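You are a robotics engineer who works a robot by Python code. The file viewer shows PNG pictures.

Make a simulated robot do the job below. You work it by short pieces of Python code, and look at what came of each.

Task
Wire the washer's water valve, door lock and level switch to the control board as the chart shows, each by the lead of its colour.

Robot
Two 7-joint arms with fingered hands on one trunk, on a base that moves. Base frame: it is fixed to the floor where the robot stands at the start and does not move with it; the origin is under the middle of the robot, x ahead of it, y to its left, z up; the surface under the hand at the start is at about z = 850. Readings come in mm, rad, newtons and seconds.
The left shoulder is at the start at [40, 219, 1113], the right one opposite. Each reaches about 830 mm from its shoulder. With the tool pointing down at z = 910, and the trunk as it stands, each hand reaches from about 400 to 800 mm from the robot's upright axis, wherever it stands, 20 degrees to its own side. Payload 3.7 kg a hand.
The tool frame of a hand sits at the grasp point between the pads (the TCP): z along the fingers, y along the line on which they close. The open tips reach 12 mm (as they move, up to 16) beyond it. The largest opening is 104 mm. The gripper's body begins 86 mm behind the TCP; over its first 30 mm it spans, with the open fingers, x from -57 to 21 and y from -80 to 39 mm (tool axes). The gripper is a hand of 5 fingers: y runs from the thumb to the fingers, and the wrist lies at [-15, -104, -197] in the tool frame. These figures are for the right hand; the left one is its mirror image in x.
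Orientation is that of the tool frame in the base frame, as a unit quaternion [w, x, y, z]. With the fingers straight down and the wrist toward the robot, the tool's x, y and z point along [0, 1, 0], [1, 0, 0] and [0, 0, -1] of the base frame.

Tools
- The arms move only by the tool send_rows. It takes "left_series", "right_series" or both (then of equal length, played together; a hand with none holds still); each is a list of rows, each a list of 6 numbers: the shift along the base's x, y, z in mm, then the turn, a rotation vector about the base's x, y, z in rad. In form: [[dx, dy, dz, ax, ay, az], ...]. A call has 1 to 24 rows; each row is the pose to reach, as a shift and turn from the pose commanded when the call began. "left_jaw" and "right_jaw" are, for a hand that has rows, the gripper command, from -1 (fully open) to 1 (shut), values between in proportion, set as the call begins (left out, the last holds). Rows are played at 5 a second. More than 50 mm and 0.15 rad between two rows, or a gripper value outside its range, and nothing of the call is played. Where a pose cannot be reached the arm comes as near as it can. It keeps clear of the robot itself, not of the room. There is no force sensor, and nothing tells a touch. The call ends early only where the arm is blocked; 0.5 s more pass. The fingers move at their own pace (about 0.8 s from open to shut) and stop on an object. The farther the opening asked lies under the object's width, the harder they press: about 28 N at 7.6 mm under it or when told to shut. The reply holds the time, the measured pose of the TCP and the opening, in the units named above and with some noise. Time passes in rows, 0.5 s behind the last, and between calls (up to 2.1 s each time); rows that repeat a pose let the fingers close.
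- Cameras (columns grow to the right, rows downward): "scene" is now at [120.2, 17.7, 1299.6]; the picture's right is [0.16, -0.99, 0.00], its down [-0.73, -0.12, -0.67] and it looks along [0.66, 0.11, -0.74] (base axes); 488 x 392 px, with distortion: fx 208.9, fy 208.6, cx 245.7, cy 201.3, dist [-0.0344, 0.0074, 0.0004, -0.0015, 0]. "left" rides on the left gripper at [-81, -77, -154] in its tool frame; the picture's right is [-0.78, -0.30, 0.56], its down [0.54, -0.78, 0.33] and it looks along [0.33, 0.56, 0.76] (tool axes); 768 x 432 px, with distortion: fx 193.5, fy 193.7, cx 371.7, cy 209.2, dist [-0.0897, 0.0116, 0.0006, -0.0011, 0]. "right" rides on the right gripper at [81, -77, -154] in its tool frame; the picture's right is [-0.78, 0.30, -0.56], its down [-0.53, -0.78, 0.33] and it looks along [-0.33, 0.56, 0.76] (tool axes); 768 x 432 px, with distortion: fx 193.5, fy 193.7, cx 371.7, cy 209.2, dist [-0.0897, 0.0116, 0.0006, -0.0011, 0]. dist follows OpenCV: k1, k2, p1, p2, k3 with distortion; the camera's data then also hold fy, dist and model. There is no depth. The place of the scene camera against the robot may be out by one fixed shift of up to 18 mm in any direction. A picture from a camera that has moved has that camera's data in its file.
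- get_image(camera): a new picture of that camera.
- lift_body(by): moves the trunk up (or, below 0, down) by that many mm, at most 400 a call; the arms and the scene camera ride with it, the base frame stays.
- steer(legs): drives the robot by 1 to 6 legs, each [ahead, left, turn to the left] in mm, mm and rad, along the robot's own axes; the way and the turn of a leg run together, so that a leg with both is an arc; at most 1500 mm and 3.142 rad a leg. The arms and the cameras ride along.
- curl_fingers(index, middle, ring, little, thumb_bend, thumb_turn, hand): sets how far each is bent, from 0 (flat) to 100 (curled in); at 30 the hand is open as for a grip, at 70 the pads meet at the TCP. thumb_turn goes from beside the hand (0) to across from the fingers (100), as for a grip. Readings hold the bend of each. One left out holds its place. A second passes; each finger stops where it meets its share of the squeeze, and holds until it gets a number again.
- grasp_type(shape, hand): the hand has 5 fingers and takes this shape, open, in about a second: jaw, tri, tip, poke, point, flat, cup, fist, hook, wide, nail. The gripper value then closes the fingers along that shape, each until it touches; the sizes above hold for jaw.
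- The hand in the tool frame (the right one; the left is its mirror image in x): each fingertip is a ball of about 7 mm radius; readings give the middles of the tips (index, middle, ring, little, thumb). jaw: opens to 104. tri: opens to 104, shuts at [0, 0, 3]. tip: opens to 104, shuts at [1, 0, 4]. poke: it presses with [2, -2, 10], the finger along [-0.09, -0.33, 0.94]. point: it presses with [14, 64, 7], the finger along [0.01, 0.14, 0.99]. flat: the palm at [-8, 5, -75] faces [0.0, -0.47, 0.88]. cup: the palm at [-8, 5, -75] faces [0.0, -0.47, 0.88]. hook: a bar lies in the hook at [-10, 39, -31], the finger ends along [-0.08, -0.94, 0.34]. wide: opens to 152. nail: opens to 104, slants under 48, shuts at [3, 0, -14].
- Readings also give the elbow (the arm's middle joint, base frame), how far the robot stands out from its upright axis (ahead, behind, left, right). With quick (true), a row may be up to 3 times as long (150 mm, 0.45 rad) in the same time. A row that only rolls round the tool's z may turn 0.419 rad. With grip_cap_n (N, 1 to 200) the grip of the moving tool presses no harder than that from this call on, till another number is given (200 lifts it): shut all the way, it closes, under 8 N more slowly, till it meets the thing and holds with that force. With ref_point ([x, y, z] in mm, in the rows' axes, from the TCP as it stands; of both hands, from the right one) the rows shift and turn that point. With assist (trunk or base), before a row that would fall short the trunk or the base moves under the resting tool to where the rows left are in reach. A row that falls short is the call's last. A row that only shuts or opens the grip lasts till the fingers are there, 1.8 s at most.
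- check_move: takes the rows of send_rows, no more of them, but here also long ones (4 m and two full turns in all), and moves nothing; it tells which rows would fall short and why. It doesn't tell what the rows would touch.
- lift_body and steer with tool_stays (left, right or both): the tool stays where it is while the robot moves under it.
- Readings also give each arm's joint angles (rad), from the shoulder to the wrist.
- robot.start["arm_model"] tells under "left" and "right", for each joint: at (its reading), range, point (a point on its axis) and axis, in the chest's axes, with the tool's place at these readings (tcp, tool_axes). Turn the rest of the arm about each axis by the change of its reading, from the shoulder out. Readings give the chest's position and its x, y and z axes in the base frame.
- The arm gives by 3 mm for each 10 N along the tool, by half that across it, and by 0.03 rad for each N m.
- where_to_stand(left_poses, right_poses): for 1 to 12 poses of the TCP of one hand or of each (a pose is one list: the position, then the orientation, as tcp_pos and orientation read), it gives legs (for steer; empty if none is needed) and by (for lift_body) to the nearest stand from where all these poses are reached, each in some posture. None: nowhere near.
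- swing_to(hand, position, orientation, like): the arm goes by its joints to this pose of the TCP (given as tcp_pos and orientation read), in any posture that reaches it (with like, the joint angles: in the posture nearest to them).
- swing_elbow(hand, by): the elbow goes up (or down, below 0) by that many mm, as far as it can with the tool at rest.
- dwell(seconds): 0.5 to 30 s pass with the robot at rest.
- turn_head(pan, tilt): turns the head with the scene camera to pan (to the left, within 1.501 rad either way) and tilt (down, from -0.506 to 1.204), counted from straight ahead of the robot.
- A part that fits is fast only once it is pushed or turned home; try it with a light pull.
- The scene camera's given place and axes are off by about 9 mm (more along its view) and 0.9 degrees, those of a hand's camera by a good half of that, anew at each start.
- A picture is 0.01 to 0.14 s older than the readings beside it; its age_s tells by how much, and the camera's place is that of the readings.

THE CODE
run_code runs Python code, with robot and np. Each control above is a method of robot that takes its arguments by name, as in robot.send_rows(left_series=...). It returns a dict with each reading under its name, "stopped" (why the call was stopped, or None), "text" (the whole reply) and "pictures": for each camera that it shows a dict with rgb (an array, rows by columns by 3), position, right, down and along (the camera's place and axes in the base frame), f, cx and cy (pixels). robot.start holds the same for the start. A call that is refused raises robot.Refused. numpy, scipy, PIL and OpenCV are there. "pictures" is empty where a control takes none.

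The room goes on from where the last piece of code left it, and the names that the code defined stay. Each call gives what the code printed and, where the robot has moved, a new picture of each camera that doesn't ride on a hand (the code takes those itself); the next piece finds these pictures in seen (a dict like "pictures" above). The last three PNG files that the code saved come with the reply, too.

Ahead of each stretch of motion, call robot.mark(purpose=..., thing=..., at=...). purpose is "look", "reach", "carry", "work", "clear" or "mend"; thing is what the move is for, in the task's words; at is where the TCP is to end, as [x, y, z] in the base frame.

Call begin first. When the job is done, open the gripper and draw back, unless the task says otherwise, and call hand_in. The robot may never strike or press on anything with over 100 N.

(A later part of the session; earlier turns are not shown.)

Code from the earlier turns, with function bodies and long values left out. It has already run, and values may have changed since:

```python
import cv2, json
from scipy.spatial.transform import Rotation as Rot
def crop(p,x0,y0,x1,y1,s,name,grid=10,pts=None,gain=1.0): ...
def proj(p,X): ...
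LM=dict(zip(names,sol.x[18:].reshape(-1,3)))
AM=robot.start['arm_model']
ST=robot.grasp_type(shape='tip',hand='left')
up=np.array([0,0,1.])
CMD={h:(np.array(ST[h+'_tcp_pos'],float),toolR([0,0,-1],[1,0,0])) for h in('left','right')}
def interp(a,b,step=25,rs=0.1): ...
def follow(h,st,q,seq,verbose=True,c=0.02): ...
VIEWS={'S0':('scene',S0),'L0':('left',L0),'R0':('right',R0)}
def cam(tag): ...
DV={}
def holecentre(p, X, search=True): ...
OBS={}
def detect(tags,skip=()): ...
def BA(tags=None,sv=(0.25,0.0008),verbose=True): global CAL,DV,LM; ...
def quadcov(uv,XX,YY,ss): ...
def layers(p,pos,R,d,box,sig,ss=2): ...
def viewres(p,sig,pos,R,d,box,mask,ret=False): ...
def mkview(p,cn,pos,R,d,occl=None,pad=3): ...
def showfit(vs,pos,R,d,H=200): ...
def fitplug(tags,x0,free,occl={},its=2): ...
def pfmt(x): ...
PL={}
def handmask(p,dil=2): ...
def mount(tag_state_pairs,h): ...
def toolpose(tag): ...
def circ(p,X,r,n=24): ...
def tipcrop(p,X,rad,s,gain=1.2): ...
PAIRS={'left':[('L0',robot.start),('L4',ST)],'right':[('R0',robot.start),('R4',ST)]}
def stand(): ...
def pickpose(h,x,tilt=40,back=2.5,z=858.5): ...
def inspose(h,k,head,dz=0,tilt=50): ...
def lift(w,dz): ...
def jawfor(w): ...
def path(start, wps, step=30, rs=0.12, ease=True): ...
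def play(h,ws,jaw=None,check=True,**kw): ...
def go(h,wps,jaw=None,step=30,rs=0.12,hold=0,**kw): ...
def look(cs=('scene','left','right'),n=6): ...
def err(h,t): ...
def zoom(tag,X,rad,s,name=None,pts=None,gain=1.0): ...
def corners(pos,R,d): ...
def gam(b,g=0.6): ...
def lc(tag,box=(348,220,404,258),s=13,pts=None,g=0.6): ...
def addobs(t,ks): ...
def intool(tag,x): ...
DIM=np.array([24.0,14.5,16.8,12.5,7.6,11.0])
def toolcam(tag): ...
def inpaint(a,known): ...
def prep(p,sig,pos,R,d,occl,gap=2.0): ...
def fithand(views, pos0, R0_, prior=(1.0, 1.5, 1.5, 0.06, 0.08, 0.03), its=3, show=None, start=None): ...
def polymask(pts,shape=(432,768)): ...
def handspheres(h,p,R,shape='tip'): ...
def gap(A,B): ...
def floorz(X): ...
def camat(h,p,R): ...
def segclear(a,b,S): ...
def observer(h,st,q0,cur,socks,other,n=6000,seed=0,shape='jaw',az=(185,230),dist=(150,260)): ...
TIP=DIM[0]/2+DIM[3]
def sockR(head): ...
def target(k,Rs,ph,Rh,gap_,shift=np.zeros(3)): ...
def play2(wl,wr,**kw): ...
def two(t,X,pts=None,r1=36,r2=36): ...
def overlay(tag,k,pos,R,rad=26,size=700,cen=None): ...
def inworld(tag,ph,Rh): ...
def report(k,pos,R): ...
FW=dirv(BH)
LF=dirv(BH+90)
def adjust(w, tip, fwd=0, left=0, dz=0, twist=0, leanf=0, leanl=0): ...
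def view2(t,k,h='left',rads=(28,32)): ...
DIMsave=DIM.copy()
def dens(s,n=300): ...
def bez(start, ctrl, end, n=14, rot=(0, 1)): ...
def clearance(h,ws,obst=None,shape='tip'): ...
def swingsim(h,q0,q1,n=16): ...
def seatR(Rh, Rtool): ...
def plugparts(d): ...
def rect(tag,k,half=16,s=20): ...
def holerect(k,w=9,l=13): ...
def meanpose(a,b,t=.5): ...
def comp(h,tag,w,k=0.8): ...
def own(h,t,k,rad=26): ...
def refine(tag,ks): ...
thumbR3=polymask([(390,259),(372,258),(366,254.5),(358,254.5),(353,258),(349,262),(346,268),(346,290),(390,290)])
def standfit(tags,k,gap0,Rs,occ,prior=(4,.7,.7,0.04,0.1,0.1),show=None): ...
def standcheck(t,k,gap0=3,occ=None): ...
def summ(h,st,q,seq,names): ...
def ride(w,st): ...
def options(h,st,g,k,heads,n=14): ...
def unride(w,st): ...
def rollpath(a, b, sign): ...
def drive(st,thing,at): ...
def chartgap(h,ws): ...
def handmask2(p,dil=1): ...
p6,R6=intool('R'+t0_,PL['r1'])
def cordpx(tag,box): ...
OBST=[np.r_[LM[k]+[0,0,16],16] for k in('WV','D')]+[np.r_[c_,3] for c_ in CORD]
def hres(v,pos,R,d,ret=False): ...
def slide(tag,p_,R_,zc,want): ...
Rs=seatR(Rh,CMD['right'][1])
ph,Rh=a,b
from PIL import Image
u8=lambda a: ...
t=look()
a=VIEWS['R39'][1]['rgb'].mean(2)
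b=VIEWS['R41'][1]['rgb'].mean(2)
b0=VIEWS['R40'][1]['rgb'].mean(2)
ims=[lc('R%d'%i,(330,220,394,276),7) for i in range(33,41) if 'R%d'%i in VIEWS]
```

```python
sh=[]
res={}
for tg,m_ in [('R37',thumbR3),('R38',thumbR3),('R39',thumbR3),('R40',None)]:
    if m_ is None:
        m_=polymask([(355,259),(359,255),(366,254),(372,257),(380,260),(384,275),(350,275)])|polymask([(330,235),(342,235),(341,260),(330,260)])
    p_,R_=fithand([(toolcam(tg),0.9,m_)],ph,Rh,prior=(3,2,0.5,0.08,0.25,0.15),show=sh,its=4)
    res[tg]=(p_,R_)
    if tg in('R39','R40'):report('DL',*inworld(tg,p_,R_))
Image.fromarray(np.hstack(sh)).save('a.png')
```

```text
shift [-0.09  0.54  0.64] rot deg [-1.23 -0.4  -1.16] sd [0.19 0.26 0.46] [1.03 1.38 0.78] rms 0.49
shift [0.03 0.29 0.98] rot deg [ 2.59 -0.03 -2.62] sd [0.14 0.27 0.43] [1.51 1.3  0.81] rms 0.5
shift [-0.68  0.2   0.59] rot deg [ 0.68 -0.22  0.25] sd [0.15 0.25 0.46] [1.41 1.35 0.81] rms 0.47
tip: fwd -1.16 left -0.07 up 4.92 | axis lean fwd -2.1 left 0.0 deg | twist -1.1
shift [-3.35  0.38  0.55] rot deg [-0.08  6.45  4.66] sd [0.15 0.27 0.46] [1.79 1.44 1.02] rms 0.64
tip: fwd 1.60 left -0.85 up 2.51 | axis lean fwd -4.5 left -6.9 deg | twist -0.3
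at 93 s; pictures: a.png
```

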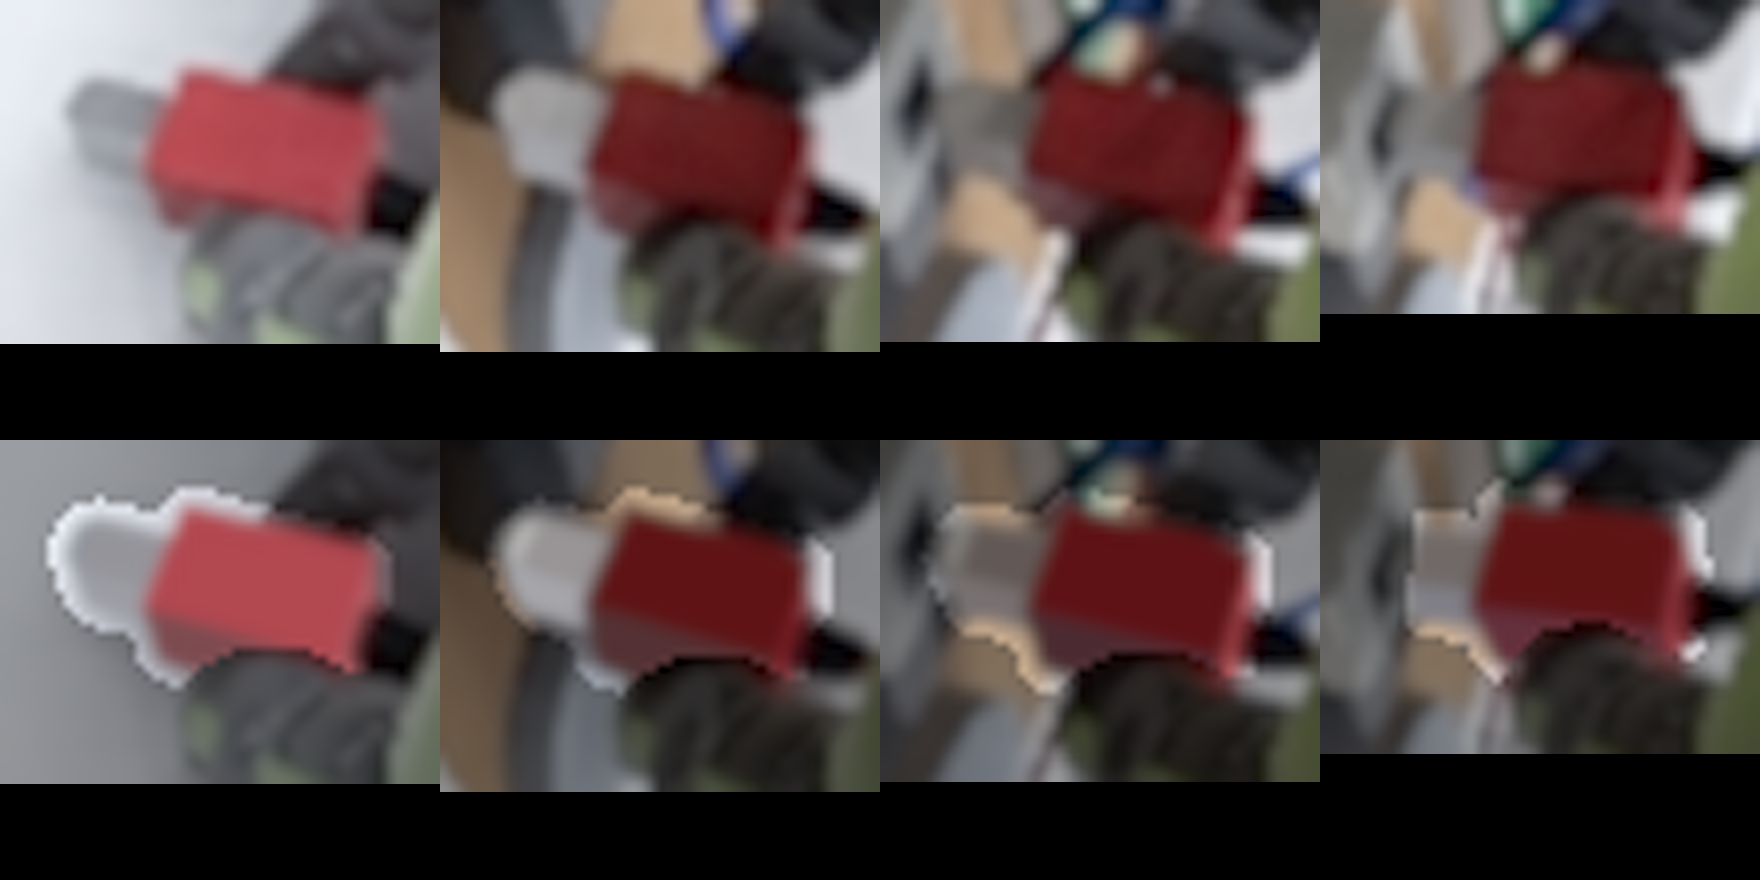

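```python
print({k:pfmt(v) for k,v in PL.items() if k[0]=='r'})
print('R6',np.round(R6,2), 'p6' in globals() and p6)
for tg in ['R35','R36','R37']:
    tp,tR=toolpose(tg);print(tg,np.round(tp,1),np.round(tR,2).tolist(), DV.get(tg))
    c=cam(tg);print('  cam',np.round(c['position'],1))
x0=PL['r1'].copy()
m36=polymask([(349,266),(353,261),(361,261),(380,266),(380,280),(349,280)])
x36,r_,vs=fitplug(['R36'],x0,[0,1,3],{'R36':m36});print(pfmt(x36),r_)
p36,R36=intool('R36',x36);print(p36,np.round(R36,2),'height over tcp',p36@R36[:,2])
sh=[]
for tg,m_ in [('R36',m36),('R37',thumbR3),('R38',thumbR3),('R39',thumbR3)]:
    p_,R_=fithand([(toolcam(tg),0.9,m_)],p36 if tg=='R36' else ph,R36 if tg=='R36' else Rh,prior=(5,5,8,0.08,0.1,0.15),show=sh,its=4)
    cp=toolcam(tg)['position'];print(tg,np.round(p_,2),'dist',np.linalg.norm(p_-cp))
print('dist p36',np.linalg.norm(p36-cp),'ph',np.linalg.norm(ph-cp))
Image.fromarray(np.hstack(sh)).save('a.png')
```

```text
{'r1': 'pos [ 812.98 -246.97  858.5 ] yaw/roll/pitch [17.77  0.    0.  ] dims [24.  14.5 16.8 12.5  7.6 11. ]', 'r2': 'pos [ 825.62 -286.15  858.5 ] yaw/roll/pitch [19.81  0.    0.  ] dims [24.  14.5 16.8 12.5  7.6 11. ]'}
R6 [[ 0.77  0.    0.64]
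 [ 0.   -1.    0.  ]
 [ 0.64 -0.   -0.77]] [ 3.13 -1.1   6.63]
R35 [ 805.8 -249.   889.2] [[0.73, 0.31, 0.61], [0.24, -0.95, 0.2], [0.64, 0.0, -0.77]] None
  cam [ 743.8 -191.9 1062. ]
R36 [ 807.  -250.1  861.6] [[0.73, 0.31, 0.61], [0.24, -0.95, 0.19], [0.64, 0.0, -0.77]] None
  cam [ 745.2 -192.3 1034.2]
R37 [ 807.8 -249.3  861.8] [[0.73, 0.31, 0.61], [0.24, -0.95, 0.2], [0.64, 0.0, -0.77]] None
  cam [ 746.2 -191.9 1034.6]
pos [ 810.95 -245.81  858.5 ] yaw/roll/pitch [18.72  0.    0.  ] dims [24.  14.5 16.8 12.5  7.6 11. ] 11.413706071311804
[ 1.93 -2.83  5.61] [[ 0.77 -0.01  0.64]
 [-0.02 -1.    0.  ]
 [ 0.64 -0.01 -0.77]] height over tcp -3.074908244018954
shift [-1.36  2.17  5.51] rot deg [-1.71 -0.37 -0.76] sd [0.33 0.44 0.97] [0.84 1.   0.56] rms 0.37
R36 [ 4.4  -4.96  0.48] dist 188.97367928666512
shift [-1.72  3.24  6.08] rot deg [-1.16  1.62 -2.28] sd [0.37 0.61 1.19] [0.99 1.28 0.72] rms 0.46
R37 [ 5.14 -4.58 -2.43] dist 186.3717651574795
shift [-1.23  3.17  6.84] rot deg [-0.67 -1.35 -2.26] sd [0.29 0.54 1.07] [1.45 1.45 0.88] rms 0.43
R38 [ 5.99 -4.51 -2.73] dist 185.80722446013527
shift [-1.55  2.93  6.84] rot deg [-3.32 -0.82  0.48] sd [0.22 0.52 1.12] [1.34 1.28 0.73] rms 0.48
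R39 [ 5.74 -4.25 -2.91] dist 185.84759974668466
dist p36 195.05485685077025 ph 193.44416316083593
at 93 s; pictures: a.png
```

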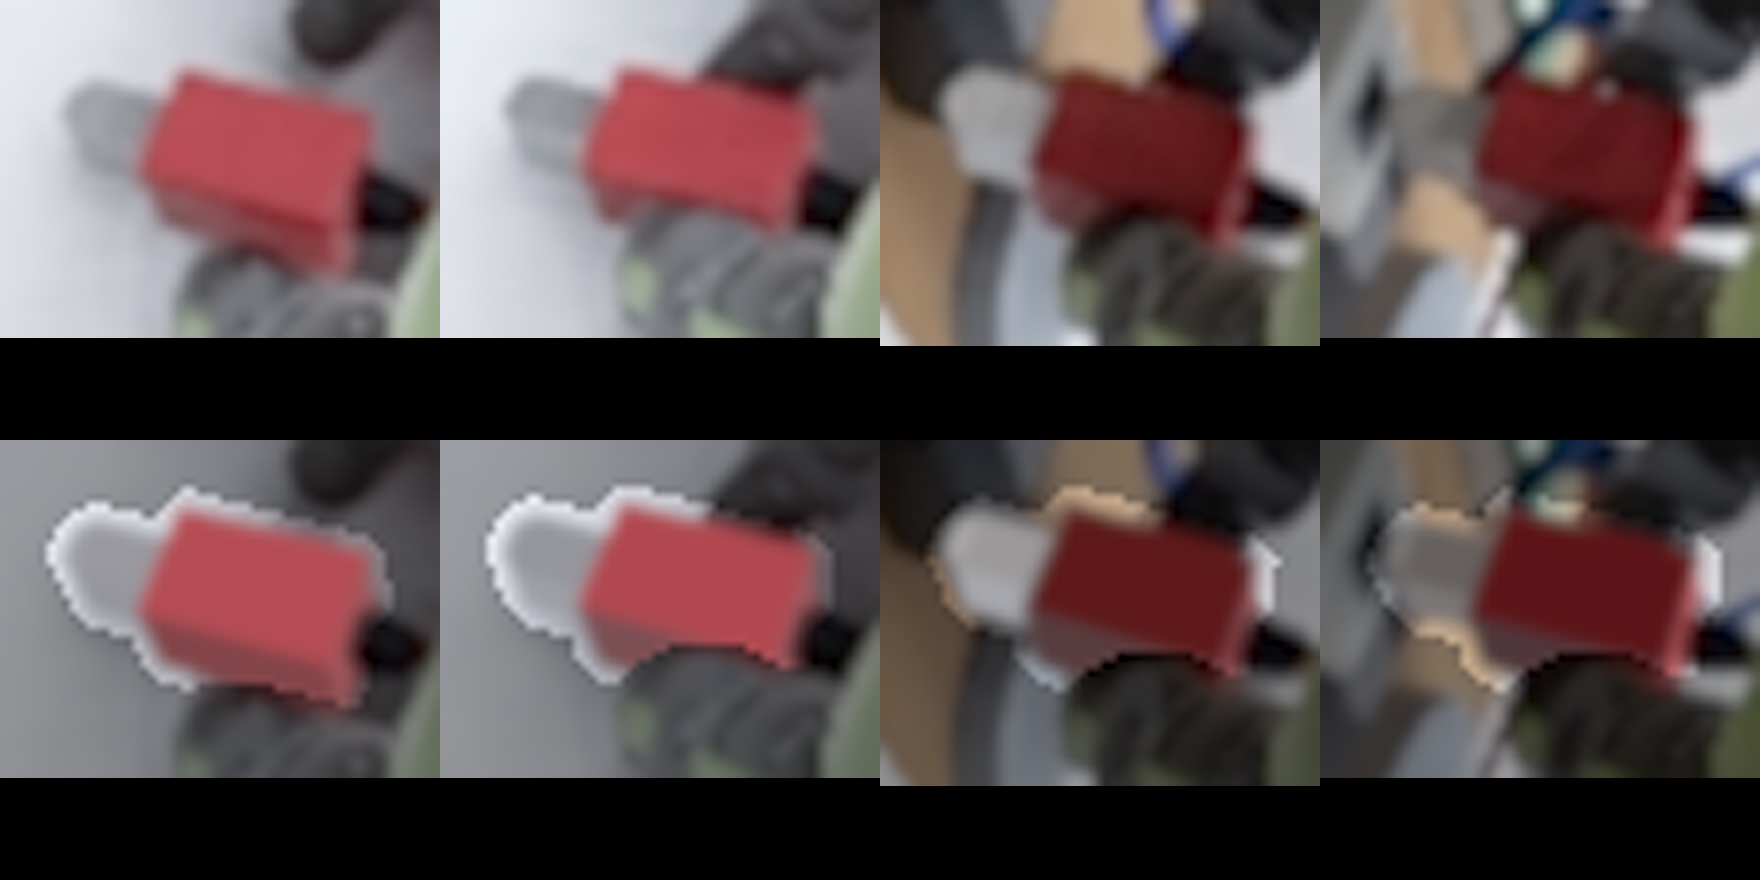

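```python
def sockline(tag,ks,box,s):
    p=cam(tag);b=gam(crop(p,*box,s,None,grid=10),0.7).copy()
    def ln(a,c,col):
        A=(proj(p,[a,c])-box[:2])*s;cv2.line(b,tuple(np.round(A[0]*8).astype(int).tolist()),tuple(np.round(A[1]*8).astype(int).tolist()),col,1,cv2.LINE_AA,3)
    for k in ks:
        for H,col in ((holerect(k),(0,255,0)),(holerect(k,24,28),(255,255,0))):
            for i in range(4):ln(H[i],H[(i+1)%4],col)
        if k in('WV','D'):
            for z in (1.3,25.3):
                H=holerect(k,14.5,16.8)+z*up
                for i in range(4):ln(H[i],H[(i+1)%4],(255,0,0))
    return b
Image.fromarray(sockline('R41',['WV'],(210,10,390,140),7)).save('a.png')
Image.fromarray(np.hstack([sockline('R41',['A','B','C','D','E','DL','LS'],(310,110,400,300),6),sockline('R39',['A','B','C','D','E','DL','LS'],(305,100,395,290),6)])).save('b.png')
```

```text
at 93 s; pictures: a.png, b.png
```

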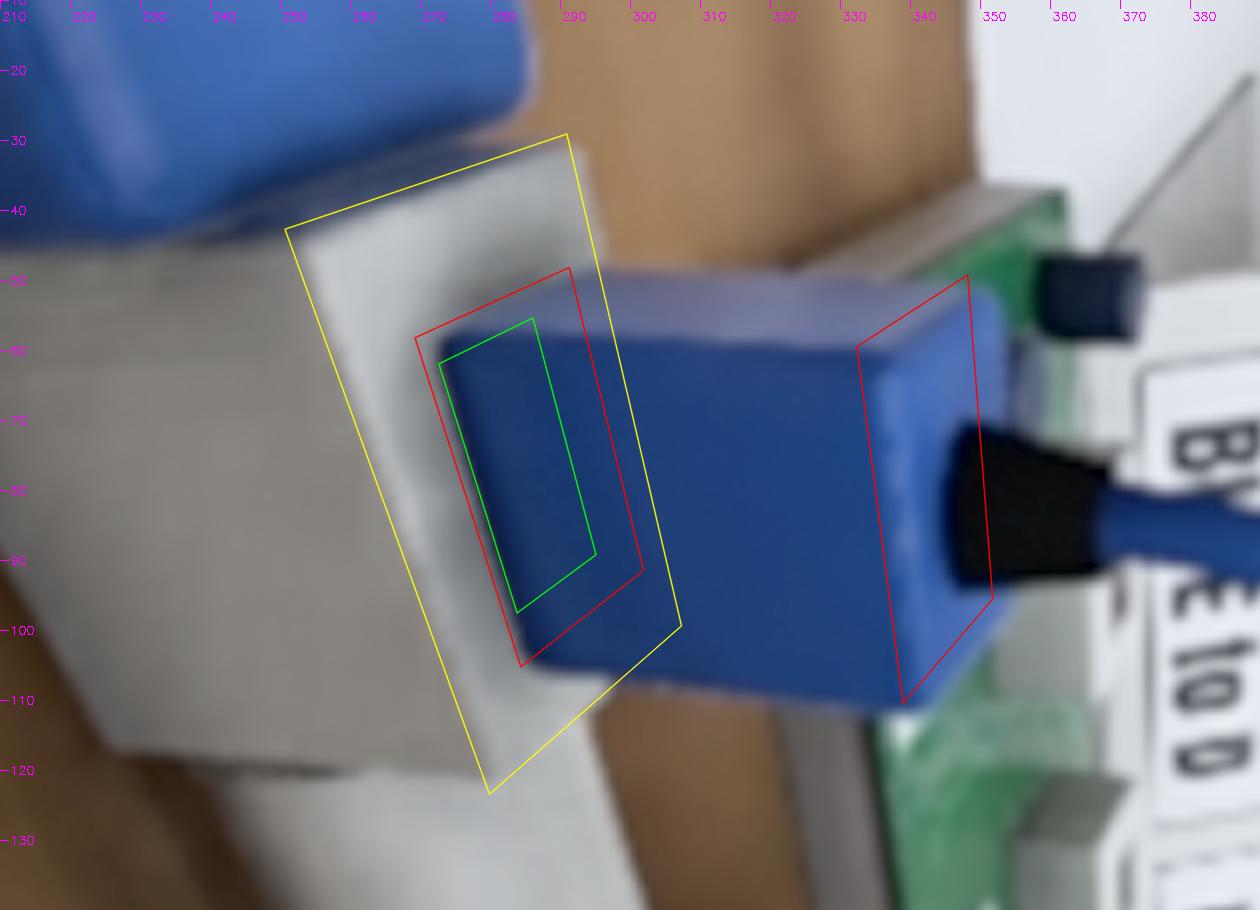

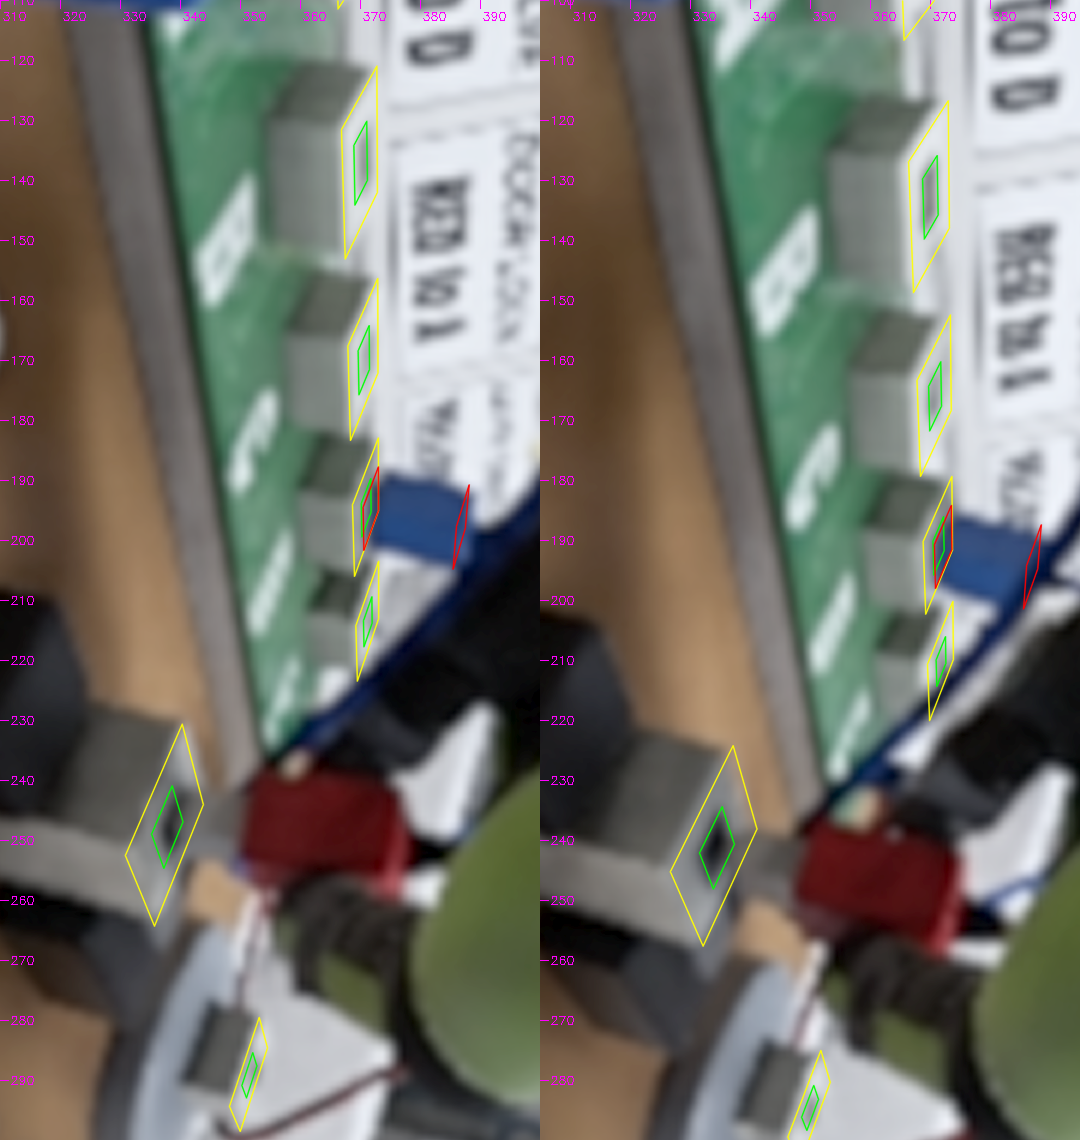

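```python
cp=toolcam('R40')['position'];p40,R40=res['R40'];d=(p40-cp)/np.linalg.norm(p40-cp)
ph=p40+3.3*d;Rh=R40;print(ph)
report('DL',*inworld('R40',ph,Rh))
Rs=seatR(Rh,CMD['right'][1])
w=target('DL',Rs,ph,Rh,3.5)
w=adjust(w,LM['DL']+3.5*up,leanl=-2)
off=np.array([-2.8,2.8,0.7])
w=(w[0]-off,w[1])
print(w[0]-CMD['right'][0],np.degrees(Rot.from_matrix(w[1]@CMD['right'][1].T).as_rotvec()))
follow('right',stand(),np.array(ST['right_joint angles']),[CMD['right'],w])
print(clearance('right',[CMD['right'],w]))
err('right','41')
```

```text
[-0.83 -0.59  3.85]
tip: fwd 2.94 left -3.82 up 1.99 | axis lean fwd -4.5 left -6.9 deg | twist -0.3
[-1.93  2.29  6.08] [ 5.48 -3.58  0.39]
    0.23 0 [ 1.74 -0.04 -2.26  2.05  0.71 -1.78  1.58] elbow [ 353. -191.   41.] wrist [ 258.   11. -149.]
[(9, 1), (14, 3)]
actual-cmd [0.51 4.66 4.7 ] rot(mrad) [-5.81 -4.1   5.6 ]
at 93 s; pictures: none, as the robot has not moved
```

```python
robot.mark(purpose='mend',thing='red plug, door lock socket',at=[float(v) for v in w[0]])
c0=CMD['right']
play('right',[(c0[0]+4.5*up,c0[1]),interp((c0[0]+7*up,c0[1]),w,step=100,rs=.06)[0],w,w])
t=look(('right',));err('right',t)
refine('R'+t,['DL','B','C'])
m42=polymask([(353,259),(357,255),(364,254),(371,257),(380,260),(384,275),(350,275)])
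sh=[]
p_,R_=fithand([(toolcam('R'+t),0.9,m42)],ph,Rh,prior=(3,2,0.3,0.08,0.2,0.15),show=sh,its=4)
report('DL',*inworld('R'+t,p_,R_));print(p_,ST['right_fingertips'])
pw,Rw=inworld('R'+t,p_,R_)
Image.fromarray(np.hstack([overlay('R'+t,None,None,Rw,28,cen=LM['DL']+14*up),overlay('R'+t,'DL',pw,Rw,28,cen=LM['DL']+14*up)])).save('a.png')
```

```text
t 93.9 stopped None base [166.3, 109.2, -0.207] chest [170.2, 109.2, 1209.2]
right [570.3, -36.9, 932.8] [0.356, 0.58, 0.701, -0.211] w 7.3 q [1.644, 0.028, -2.176, 2.065, 0.621, -1.876, 1.491] tips [1.4, 10.3, 3.5] [1.3, -14.0, 2.2]
actual-cmd [-1.33  2.1   0.96] rot(mrad) [-3.16  2.52 -1.15]
R42 DL shift 2.36 [ 0.05 -2.18]
R42 B shift 0.07 [-0.02  0.  ]
R42 C shift 0.46 [ 0.07 -0.23]
dv [ 0.22  1.09 -1.78] [-0.07 -0.18 -1.22] res px [ 0.03  0.72  0.07 -0.37 -0.08 -0.31]
shift [ 2.74 -0.3   0.41] rot deg [ 4.37 -6.66 -2.8 ] sd [0.15 0.2  0.29] [1.68 1.42 0.89] rms 0.51
tip: fwd 0.87 left 2.70 up 1.76 | axis lean fwd 2.8 left 4.4 deg | twist -4.5
[ 1.45 -0.61  5.46] [[1.4, 10.3, 3.5], [-7.3, -1.7, -60.8], [-24.7, -3.8, -66.2], [-37.5, -4.5, -70.9], [1.3, -14.0, 2.2]]
at 94 s; pictures: scene, a.png
```

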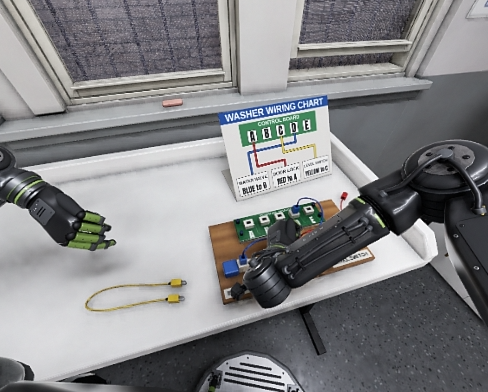

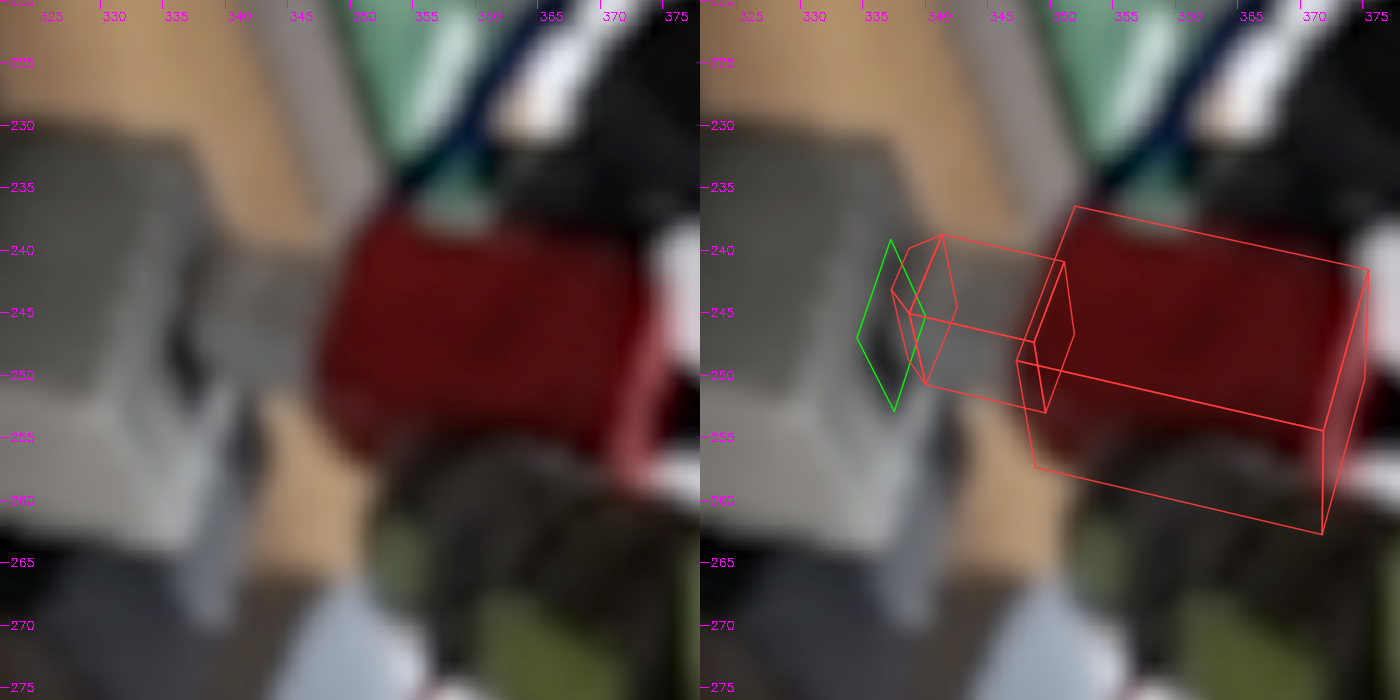

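```python
from scipy.ndimage import map_coordinates
def edgeoff(p,a,b,half=2.6,n=9,g=1.6):
    A,B=proj(p,[a,b]);tv=(B-A)/np.linalg.norm(B-A);nv=np.array([-tv[1],tv[0]]);s=np.arange(-half,half+.01,.1)
    P=np.linspace(A,B,n)[:,None]+s[None,:,None]*nv
    im=(np.clip(p['rgb'],0,255)/255)**g
    v=np.stack([map_coordinates(im[...,c],[P[...,1],P[...,0]],order=3).mean(0) for c in range(3)],1)
    gr=np.linalg.norm(np.gradient(v,axis=0),axis=1);i=gr.argmax();w_=np.clip(gr-0.5*gr[i],0,None)
    o=(w_*s).sum()/w_.sum()
    return o,nv,(A+B)/2+o*nv,gr[i]*10
def sockedges(tag,k,z0=-3,z1=-11):
    p=cam(tag);H=holerect(k,24,28);out=[]
    for i in range(4):
        o=edgeoff(p,H[i]+z0*up,H[i]+z1*up);out.append(o);print(' vert',i,'off %.2f'%o[0],np.round(o[1],2),'str %.3f'%o[3])
    for i in range(4):
        a,b=H[i],H[(i+1)%4];o=edgeoff(p,a+.2*(b-a),a+.8*(b-a));out.append(o);print(' top',i,'off %.2f'%o[0],np.round(o[1],2),'str %.3f'%o[3])
    return out
DV.pop('R42');OBS.pop('R42')
for tg in('R39','R41','R42'):print(tg);sockedges(tg,'DL')
report('DL',*inworld('R42',p_,R_))
Image.fromarray(np.hstack([sockline(tg,['DL'],(312,218,362,272),9) for tg in ('R39','R41','R42')])).save('a.png')
```

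```text
R39
 vert 0 off -0.58 [ 0.26 -0.96] str 0.153
 vert 1 off -0.42 [ 0.28 -0.96] str 0.058
 vert 2 off -0.13 [ 0.3  -0.95] str 0.173
 vert 3 off 0.10 [ 0.29 -0.96] str 0.126
 top 0 off 1.10 [-0.96  0.28] str 0.066
 top 1 off 0.62 [-0.91 -0.42] str 0.104
 top 2 off -1.30 [ 0.92 -0.4 ] str 0.040
 top 3 off -0.47 [0.9  0.45] str 0.112
R41
 vert 0 off 0.61 [ 0.24 -0.97] str 0.151
 vert 1 off 2.26 [ 0.25 -0.97] str 0.077
 vert 2 off 1.35 [ 0.27 -0.96] str 0.165
 vert 3 off 1.49 [ 0.26 -0.96] str 0.131
 top 0 off 0.13 [-0.97  0.25] str 0.197
 top 1 off -0.59 [-0.93 -0.37] str 0.099
 top 2 off -0.03 [ 0.92 -0.38] str 0.068
 top 3 off 0.28 [0.92 0.4 ] str 0.100
R42
 vert 0 off -0.43 [ 0.13 -0.99] str 0.159
 vert 1 off 0.32 [ 0.14 -0.99] str 0.012
 vert 2 off 0.17 [ 0.17 -0.99] str 0.185
 vert 3 off 0.16 [ 0.16 -0.99] str 0.093
 top 0 off 0.54 [-0.92  0.39] str 0.110
 top 1 off 0.15 [-0.95 -0.3 ] str 0.132
 top 2 off -1.49 [ 0.87 -0.5 ] str 0.068
 top 3 off -0.16 [0.94 0.33] str 0.043
tip: fwd 2.79 left 2.04 up 1.10 | axis lean fwd 2.9 left 4.4 deg | twist -4.5
at 94 s; pictures: a.png
```

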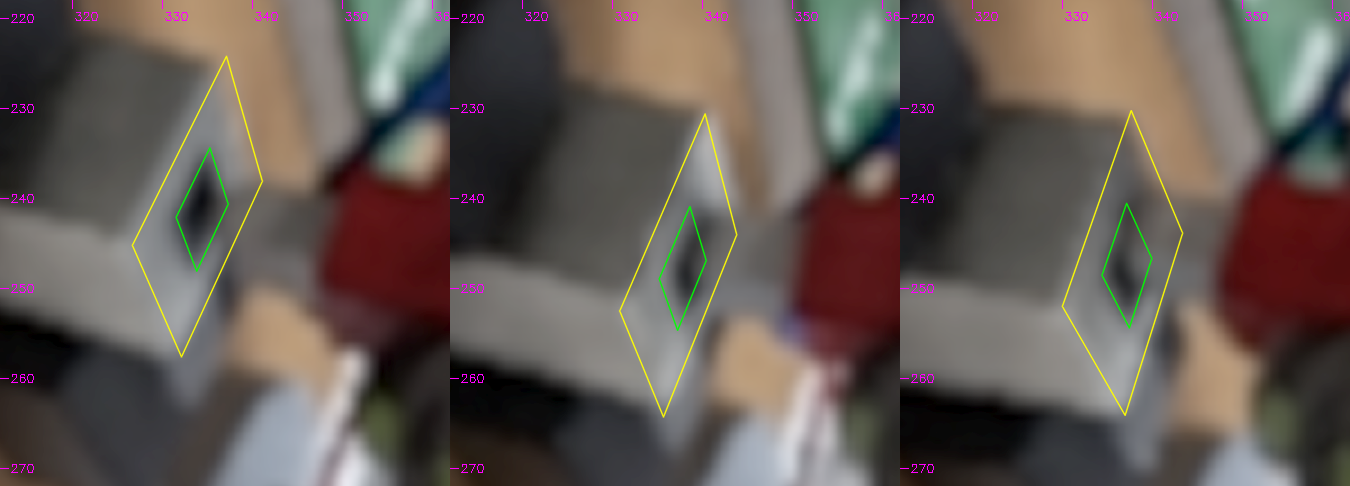

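```python
d=(p_-cp)/np.linalg.norm(p_-cp);ph=p_-0.8*d;Rh=R_
pw,Rw=inworld('R42',ph,Rh);report('DL',pw,Rw);tip=pw+Rw[:,0]*TIP;e=tip-LM['DL']
c0=CMD['right']
w1=adjust(c0,tip,fwd=-e@FW,left=-e@LF,dz=0.6,twist=2.5,leanl=-5)
w2=lift(w1,-4.5)
print(follow('right',stand(),np.array(ST['right_joint angles']),[c0,w1,w2],False)[-1])
robot.mark(purpose='mend',thing='red plug, door lock socket',at=[float(v) for v in w2[0]])
play('right',[interp(c0,w1,rs=.06)[0],w1,w1,lift(w1,-2.3),w2])
t=look(('right',));err('right',t)
def chk(t,k,m=None,pr=(3,2,0.3,0.08,0.2,0.15),h='R',seat=False):
    tg=h+t;o=sockedges(tg,k);sh=[]
    if seat:DIM[3]=3.01
    try:p_,R_=fithand([(toolcam(tg),0.9,m)],ph,Rh,prior=pr,show=sh,its=4)
    finally:DIM[:]=DIMsave
    pw,Rw=inworld(tg,p_,R_);report(k,pw,Rw)
    Image.fromarray(np.hstack([overlay(tg,None,None,Rw,28,cen=LM[k]+14*up),overlay(tg,k,pw,Rw,28,cen=LM[k]+14*up)])).save('a.png')
    return p_,R_
p_,R_=chk(t,'DL',m42,seat=True)
```

```text
tip: fwd 2.45 left 2.74 up 1.27 | axis lean fwd 2.9 left 4.4 deg | twist -4.5
(np.float64(0.19412391870030055), np.float64(2.8156696714339507e-13), array([ 1.73, -0.1 , -2.31,  2.04,  0.69, -1.81,  1.57]))
t 95.4 stopped None base [166.4, 109.2, -0.207] chest [171.4, 110.0, 1212.0]
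right [568.6, -37.8, 929.1] [0.392, 0.55, 0.702, -0.228] w 7.4 q [1.627, -0.021, -2.239, 2.053, 0.579, -1.908, 1.471] tips [2.4, 10.1, 4.1] [1.3, -13.6, 3.7]
actual-cmd [-2.16  1.77  1.04] rot(mrad) [-5.14  0.38  0.5 ]
 vert 0 off -1.07 [ 0.17 -0.99] str 0.186
 vert 1 off -0.98 [ 0.18 -0.98] str 0.013
 vert 2 off -0.76 [ 0.2  -0.98] str 0.162
 vert 3 off -0.64 [ 0.19 -0.98] str 0.098
 top 0 off 0.54 [-0.98  0.18] str 0.086
 top 1 off -1.07 [-0.95 -0.31] str 0.059
 top 2 off 0.10 [ 0.96 -0.27] str 0.058
 top 3 off 0.42 [0.94 0.34] str 0.036
shift [-1.4   0.45  0.34] rot deg [ 7.27 -5.32 -0.37] sd [0.13 0.22 0.29] [1.71 0.97 0.77] rms 0.77
tip: fwd -0.87 left 2.37 up -0.86 | axis lean fwd 3.7 left 4.7 deg | twist -8.9
at 96 s; pictures: scene, a.png
```

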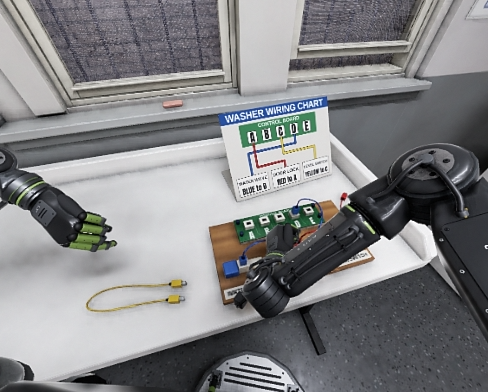

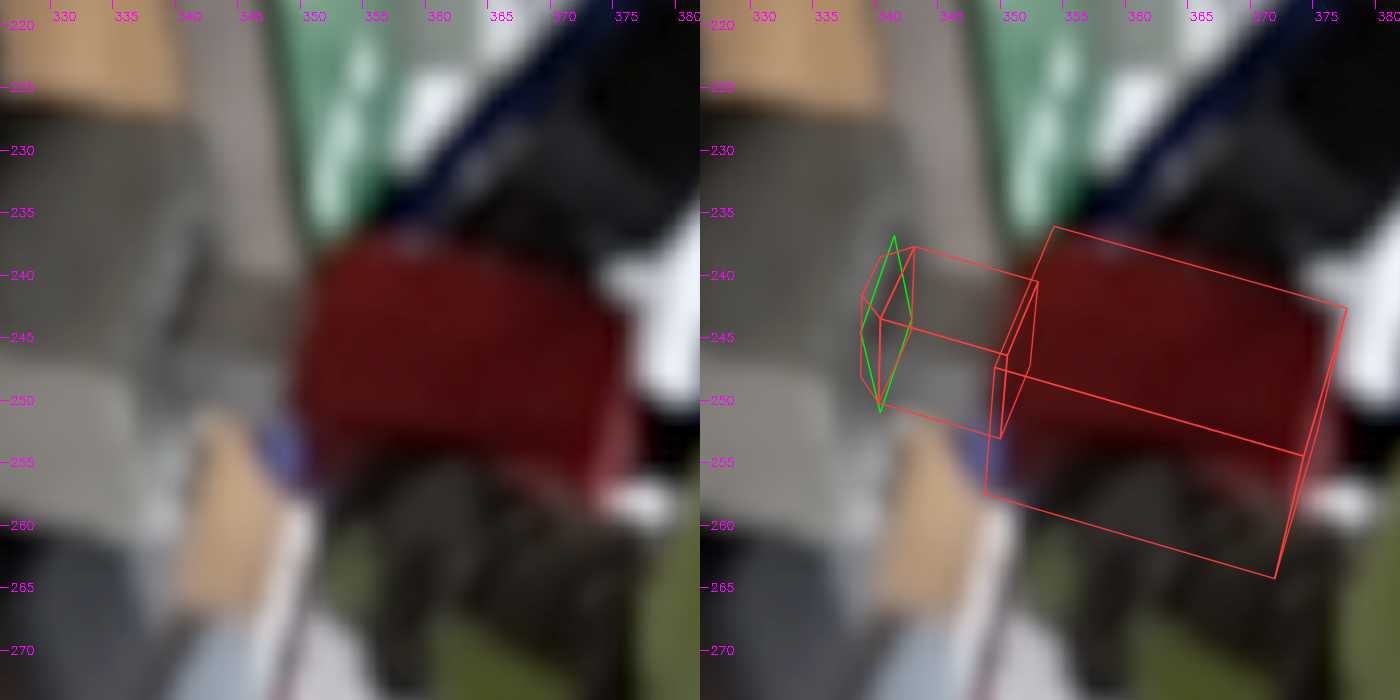

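```python
t2=look(('right',),n=12)
def enh(tg,box,s=16,lo=15,hi=130):
    a=crop(VIEWS[tg][1],*box,s,None,grid=5).astype(float);return u8((a-lo)/(hi-lo)*255)
Image.fromarray(np.hstack([enh('R42',(325,228,365,266)),enh('R'+t2,(327,226,367,264))])).save('a.png')
Image.fromarray(np.hstack([lc('R42',(340,228,388,268),14),lc('R'+t2,(340,228,388,268),14)])).save('b.png')
print(CMD['right'][0],ST['right_tcp_pos'])
sh=[]
mb=polymask([(344,250),(352,250),(352,260),(344,260)])
p_,R_=fithand([(toolcam('R'+t2),0.9,m42|mb|polymask([(330,232),(342,232),(341,256),(330,256)]))],ph,Rh,prior=(3,2,0.3,0.05,0.2,0.15),show=sh,its=4)
report('DL',*inworld('R'+t2,p_,R_))
Image.fromarray(sh[0]).save('c.png')
```

```text
[569.07 -38.41 927.12] [568.6, -37.8, 929.1]
shift [-1.67 -0.55  0.21] rot deg [-3.13  1.04 -3.51] sd [0.14 0.3  0.29] [2.01 2.07 1.28] rms 0.53
tip: fwd 1.19 left -0.46 up -0.51 | axis lean fwd 6.4 left -1.6 deg | twist 1.6
at 96 s; pictures: a.png, b.png, c.png
```

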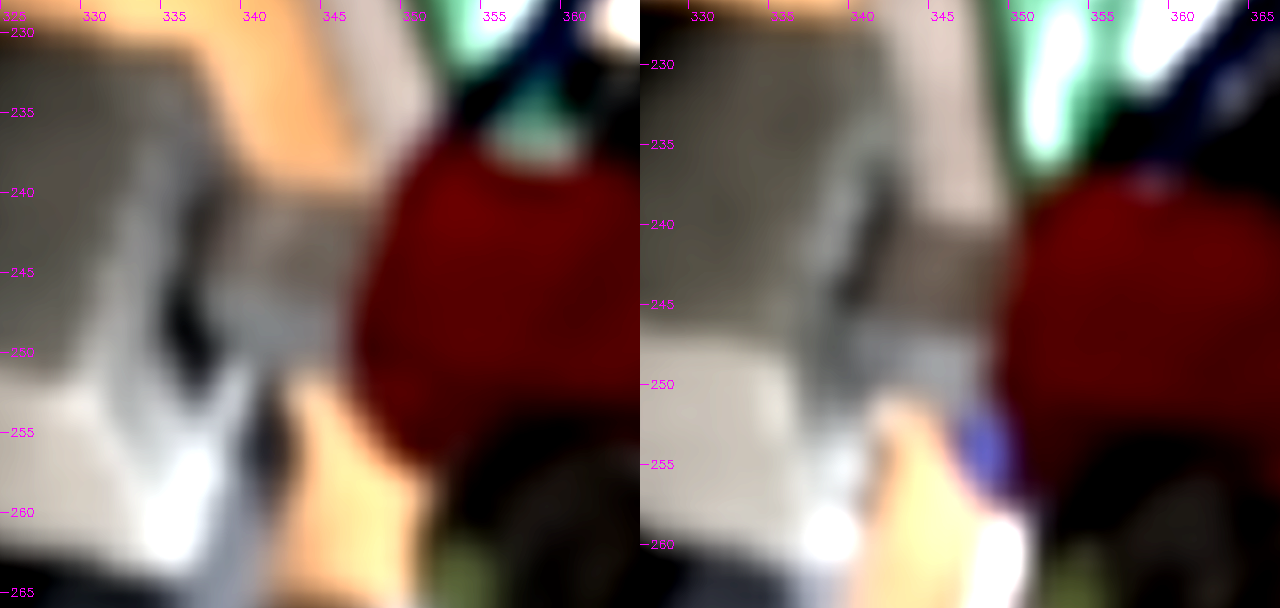

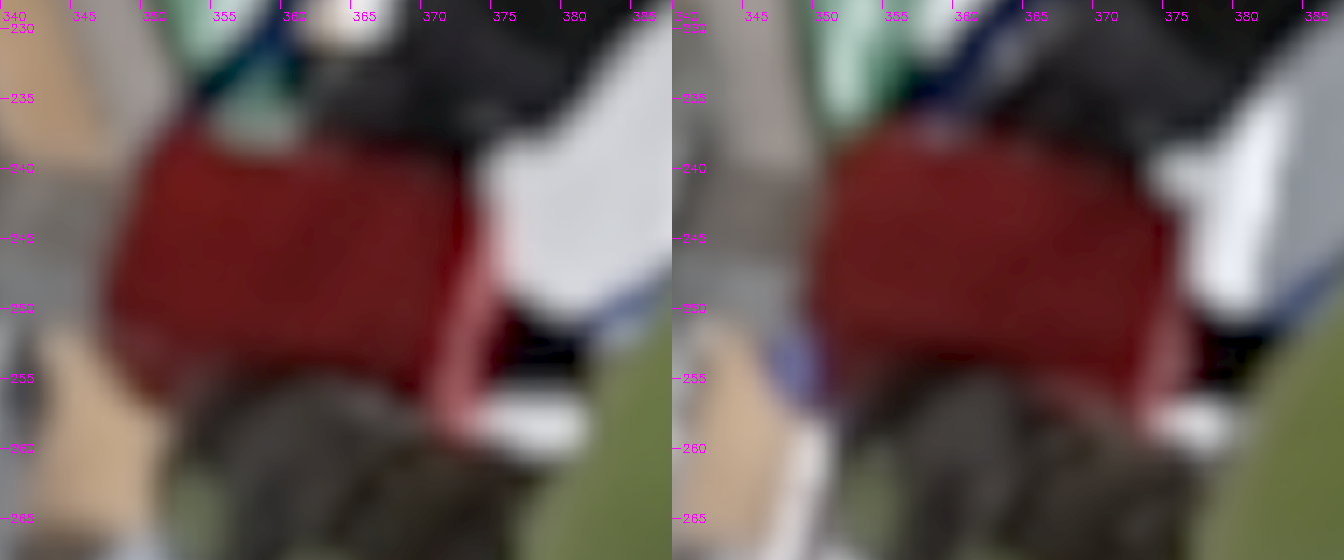

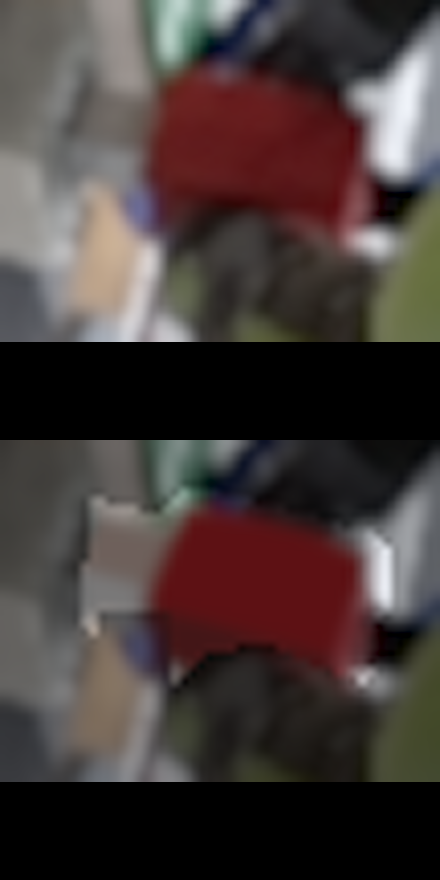

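```python
c0=CMD['right'];pw,Rw=inworld('R'+t2,p_,R_);tip=pw+Rw[:,0]*TIP
w2=adjust(c0,tip,fwd=0.7,dz=-7)
robot.mark(purpose='work',thing='red plug, door lock socket',at=[float(v) for v in w2[0]])
play('right',interp(c0,w2,step=2.4))
t=look(('right',),n=10);err('right',t)
o=sockedges('R'+t,'DL');sh=[]
def bodyfit(tg,k,m,pr=(3,2,0.3,0.05,0.2,0.15),cut=1.5):
    # the body only: what lies below its foot is masked
    c=toolcam(tg);pw,Rw=inworld(tg,ph,Rh);a=proj(c,[ph+Rh[:,0]*(12+cut),ph+Rh[:,0]*40]);v=(a[1]-a[0])/np.linalg.norm(a[1]-a[0]);n_=np.array([-v[1],v[0]])
    mm=polymask([a[0]+4*v+14*n_,a[0]+4*v-14*n_,a[1]-14*n_,a[1]+14*n_])
    rgb=VIEWS[tg][1]['rgb'];blue=(rgb[...,2]>rgb[...,0]+12)&(rgb[...,2]>rgb[...,1]+12)
    sh=[];p_,R_=fithand([(c,0.9,m|mm|blue)],ph,Rh,prior=pr,show=sh,its=4)
    pw,Rw=inworld(tg,p_,R_);report(k,pw,Rw);b=pw+Rw[:,0]*12-LM[k];print('body foot: fwd %.1f left %.1f gap %.1f'%(b@FW,b@LF,b[2]))
    Image.fromarray(np.hstack([overlay(tg,None,None,Rw,28,cen=LM[k]+14*up),overlay(tg,k,pw,Rw,28,cen=LM[k]+14*up)])).save('a.png')
    return p_,R_
p_,R_=bodyfit('R'+t,'DL',m42)
```

```text
t 96.6 stopped None base [166.3, 109.2, -0.207] chest [169.5, 110.6, 1211.8]
right [569.9, -35.9, 923.2] [0.393, 0.55, 0.702, -0.224] w 4.6 q [1.585, 0.0, -2.218, 2.042, 0.534, -1.929, 1.436] tips [0.7, 10.0, 5.0] [-4.3, -10.6, 1.8]
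actual-cmd [-1.7   2.06  3.32] rot(mrad) [-2.24 -4.23  2.01]
 vert 0 off -1.45 [ 0.17 -0.99] str 0.144
 vert 1 off 1.95 [ 0.18 -0.98] str 0.032
 vert 2 off -0.75 [ 0.19 -0.98] str 0.158
 vert 3 off -0.90 [ 0.18 -0.98] str 0.138
 top 0 off -0.80 [-0.99  0.16] str 0.149
 top 1 off 1.74 [-0.96 -0.29] str 0.058
 top 2 off 2.26 [ 0.97 -0.24] str 0.102
 top 3 off 0.64 [0.95 0.31] str 0.028
shift [-4.52 -0.33  0.12] rot deg [ 0.48 -9.81  7.72] sd [0.15 0.3  0.28] [2.11 0.4  0.57] rms 0.73
tip: fwd -2.45 left 4.41 up -2.16 | axis lean fwd -4.2 left 9.5 deg | twist -1.4
body foot: fwd -1.5 left 2.3 gap 10.1
at 97 s; pictures: scene, a.png
```

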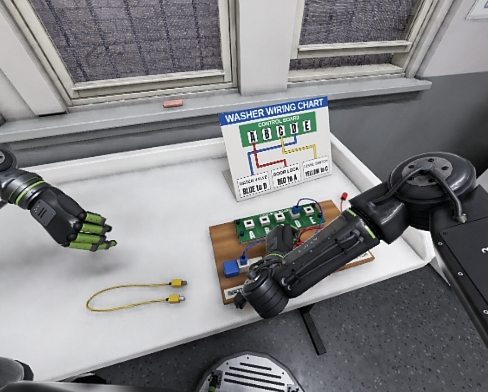

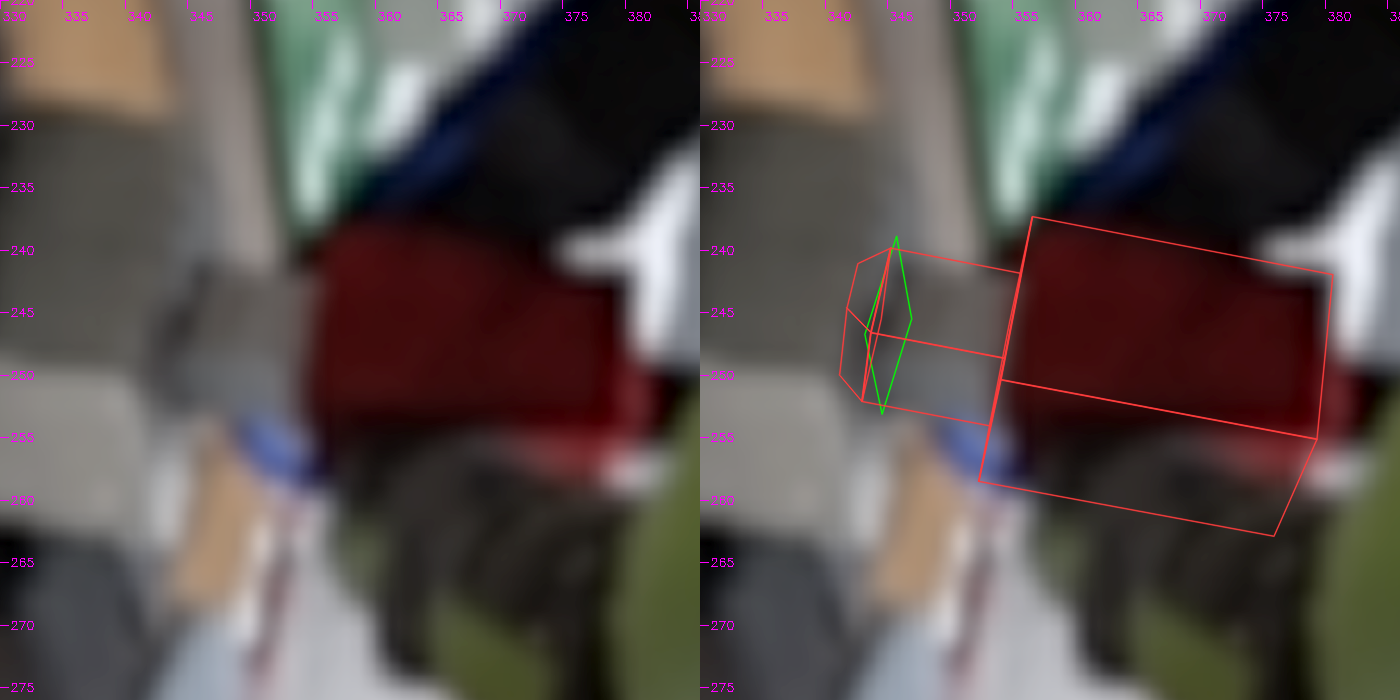

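```python
print(OBST)
print(np.round(AM['left']['range'],2).tolist(),np.round(AM['right']['range'],2).tolist())
for tg in ['R39','R40','R42','R44','R45']:
    report('DL',*inworld(tg,*res['R39']))
```

```text
[array([536.33, 107.57, 917.58,  16.  ]), array([697.56, -61.57, 917.7 ,  16.  ]), array([540.86, 102.48, 947.09,   3.  ]), array([560.85,  84.14, 946.97,   3.  ]), array([560.26,  62.89, 965.13,   3.  ]), array([567.45,  34.26, 959.24,   3.  ]), array([572.46,  -2.46, 939.29,   3.  ]), array([571.21, -34.11, 925.05,   3.  ]), array([576.86, -65.35, 909.87,   3.  ]), array([580.05, -84.27, 920.52,   3.  ]), array([568.71, -78.51, 974.07,   3.  ]), array([ 630.89, -122.77,  938.98,    3.  ]), array([ 649.98, -127.14,  955.91,    3.  ]), array([ 670.13, -119.32,  970.06,    3.  ]), array([ 684.66, -103.82,  972.43,    3.  ]), array([691.4 , -83.65, 972.03,   3.  ]), array([704.22, -71.87, 953.58,   3.  ]), array([718.89, -78.12, 916.27,   3.  ])]
[[-1.15, 2.97], [-0.4, 2.57], [-2.57, 2.57], [0.03, 2.51], [-2.86, 2.86], [-2.01, 2.01], [-3.0, 3.0]] [[-1.15, 2.97], [-0.4, 2.57], [-2.57, 2.57], [0.03, 2.51], [-2.86, 2.86], [-2.01, 2.01], [-3.0, 3.0]]
tip: fwd -1.16 left -0.07 up 4.92 | axis lean fwd -2.1 left 0.0 deg | twist -1.1
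tip: fwd 3.67 left 2.01 up -0.42 | axis lean fwd -0.1 left -0.3 deg | twist -0.7
tip: fwd 2.08 left 4.94 up 1.92 | axis lean fwd 4.2 left 4.5 deg | twist -0.9
tip: fwd -1.25 left 2.00 up -1.89 | axis lean fwd 4.2 left -0.4 deg | twist 2.1
tip: fwd 0.16 left 2.22 up -6.61 | axis lean fwd 4.5 left -0.3 deg | twist 2.2
at 97 s; pictures: none, as the robot has not moved
```

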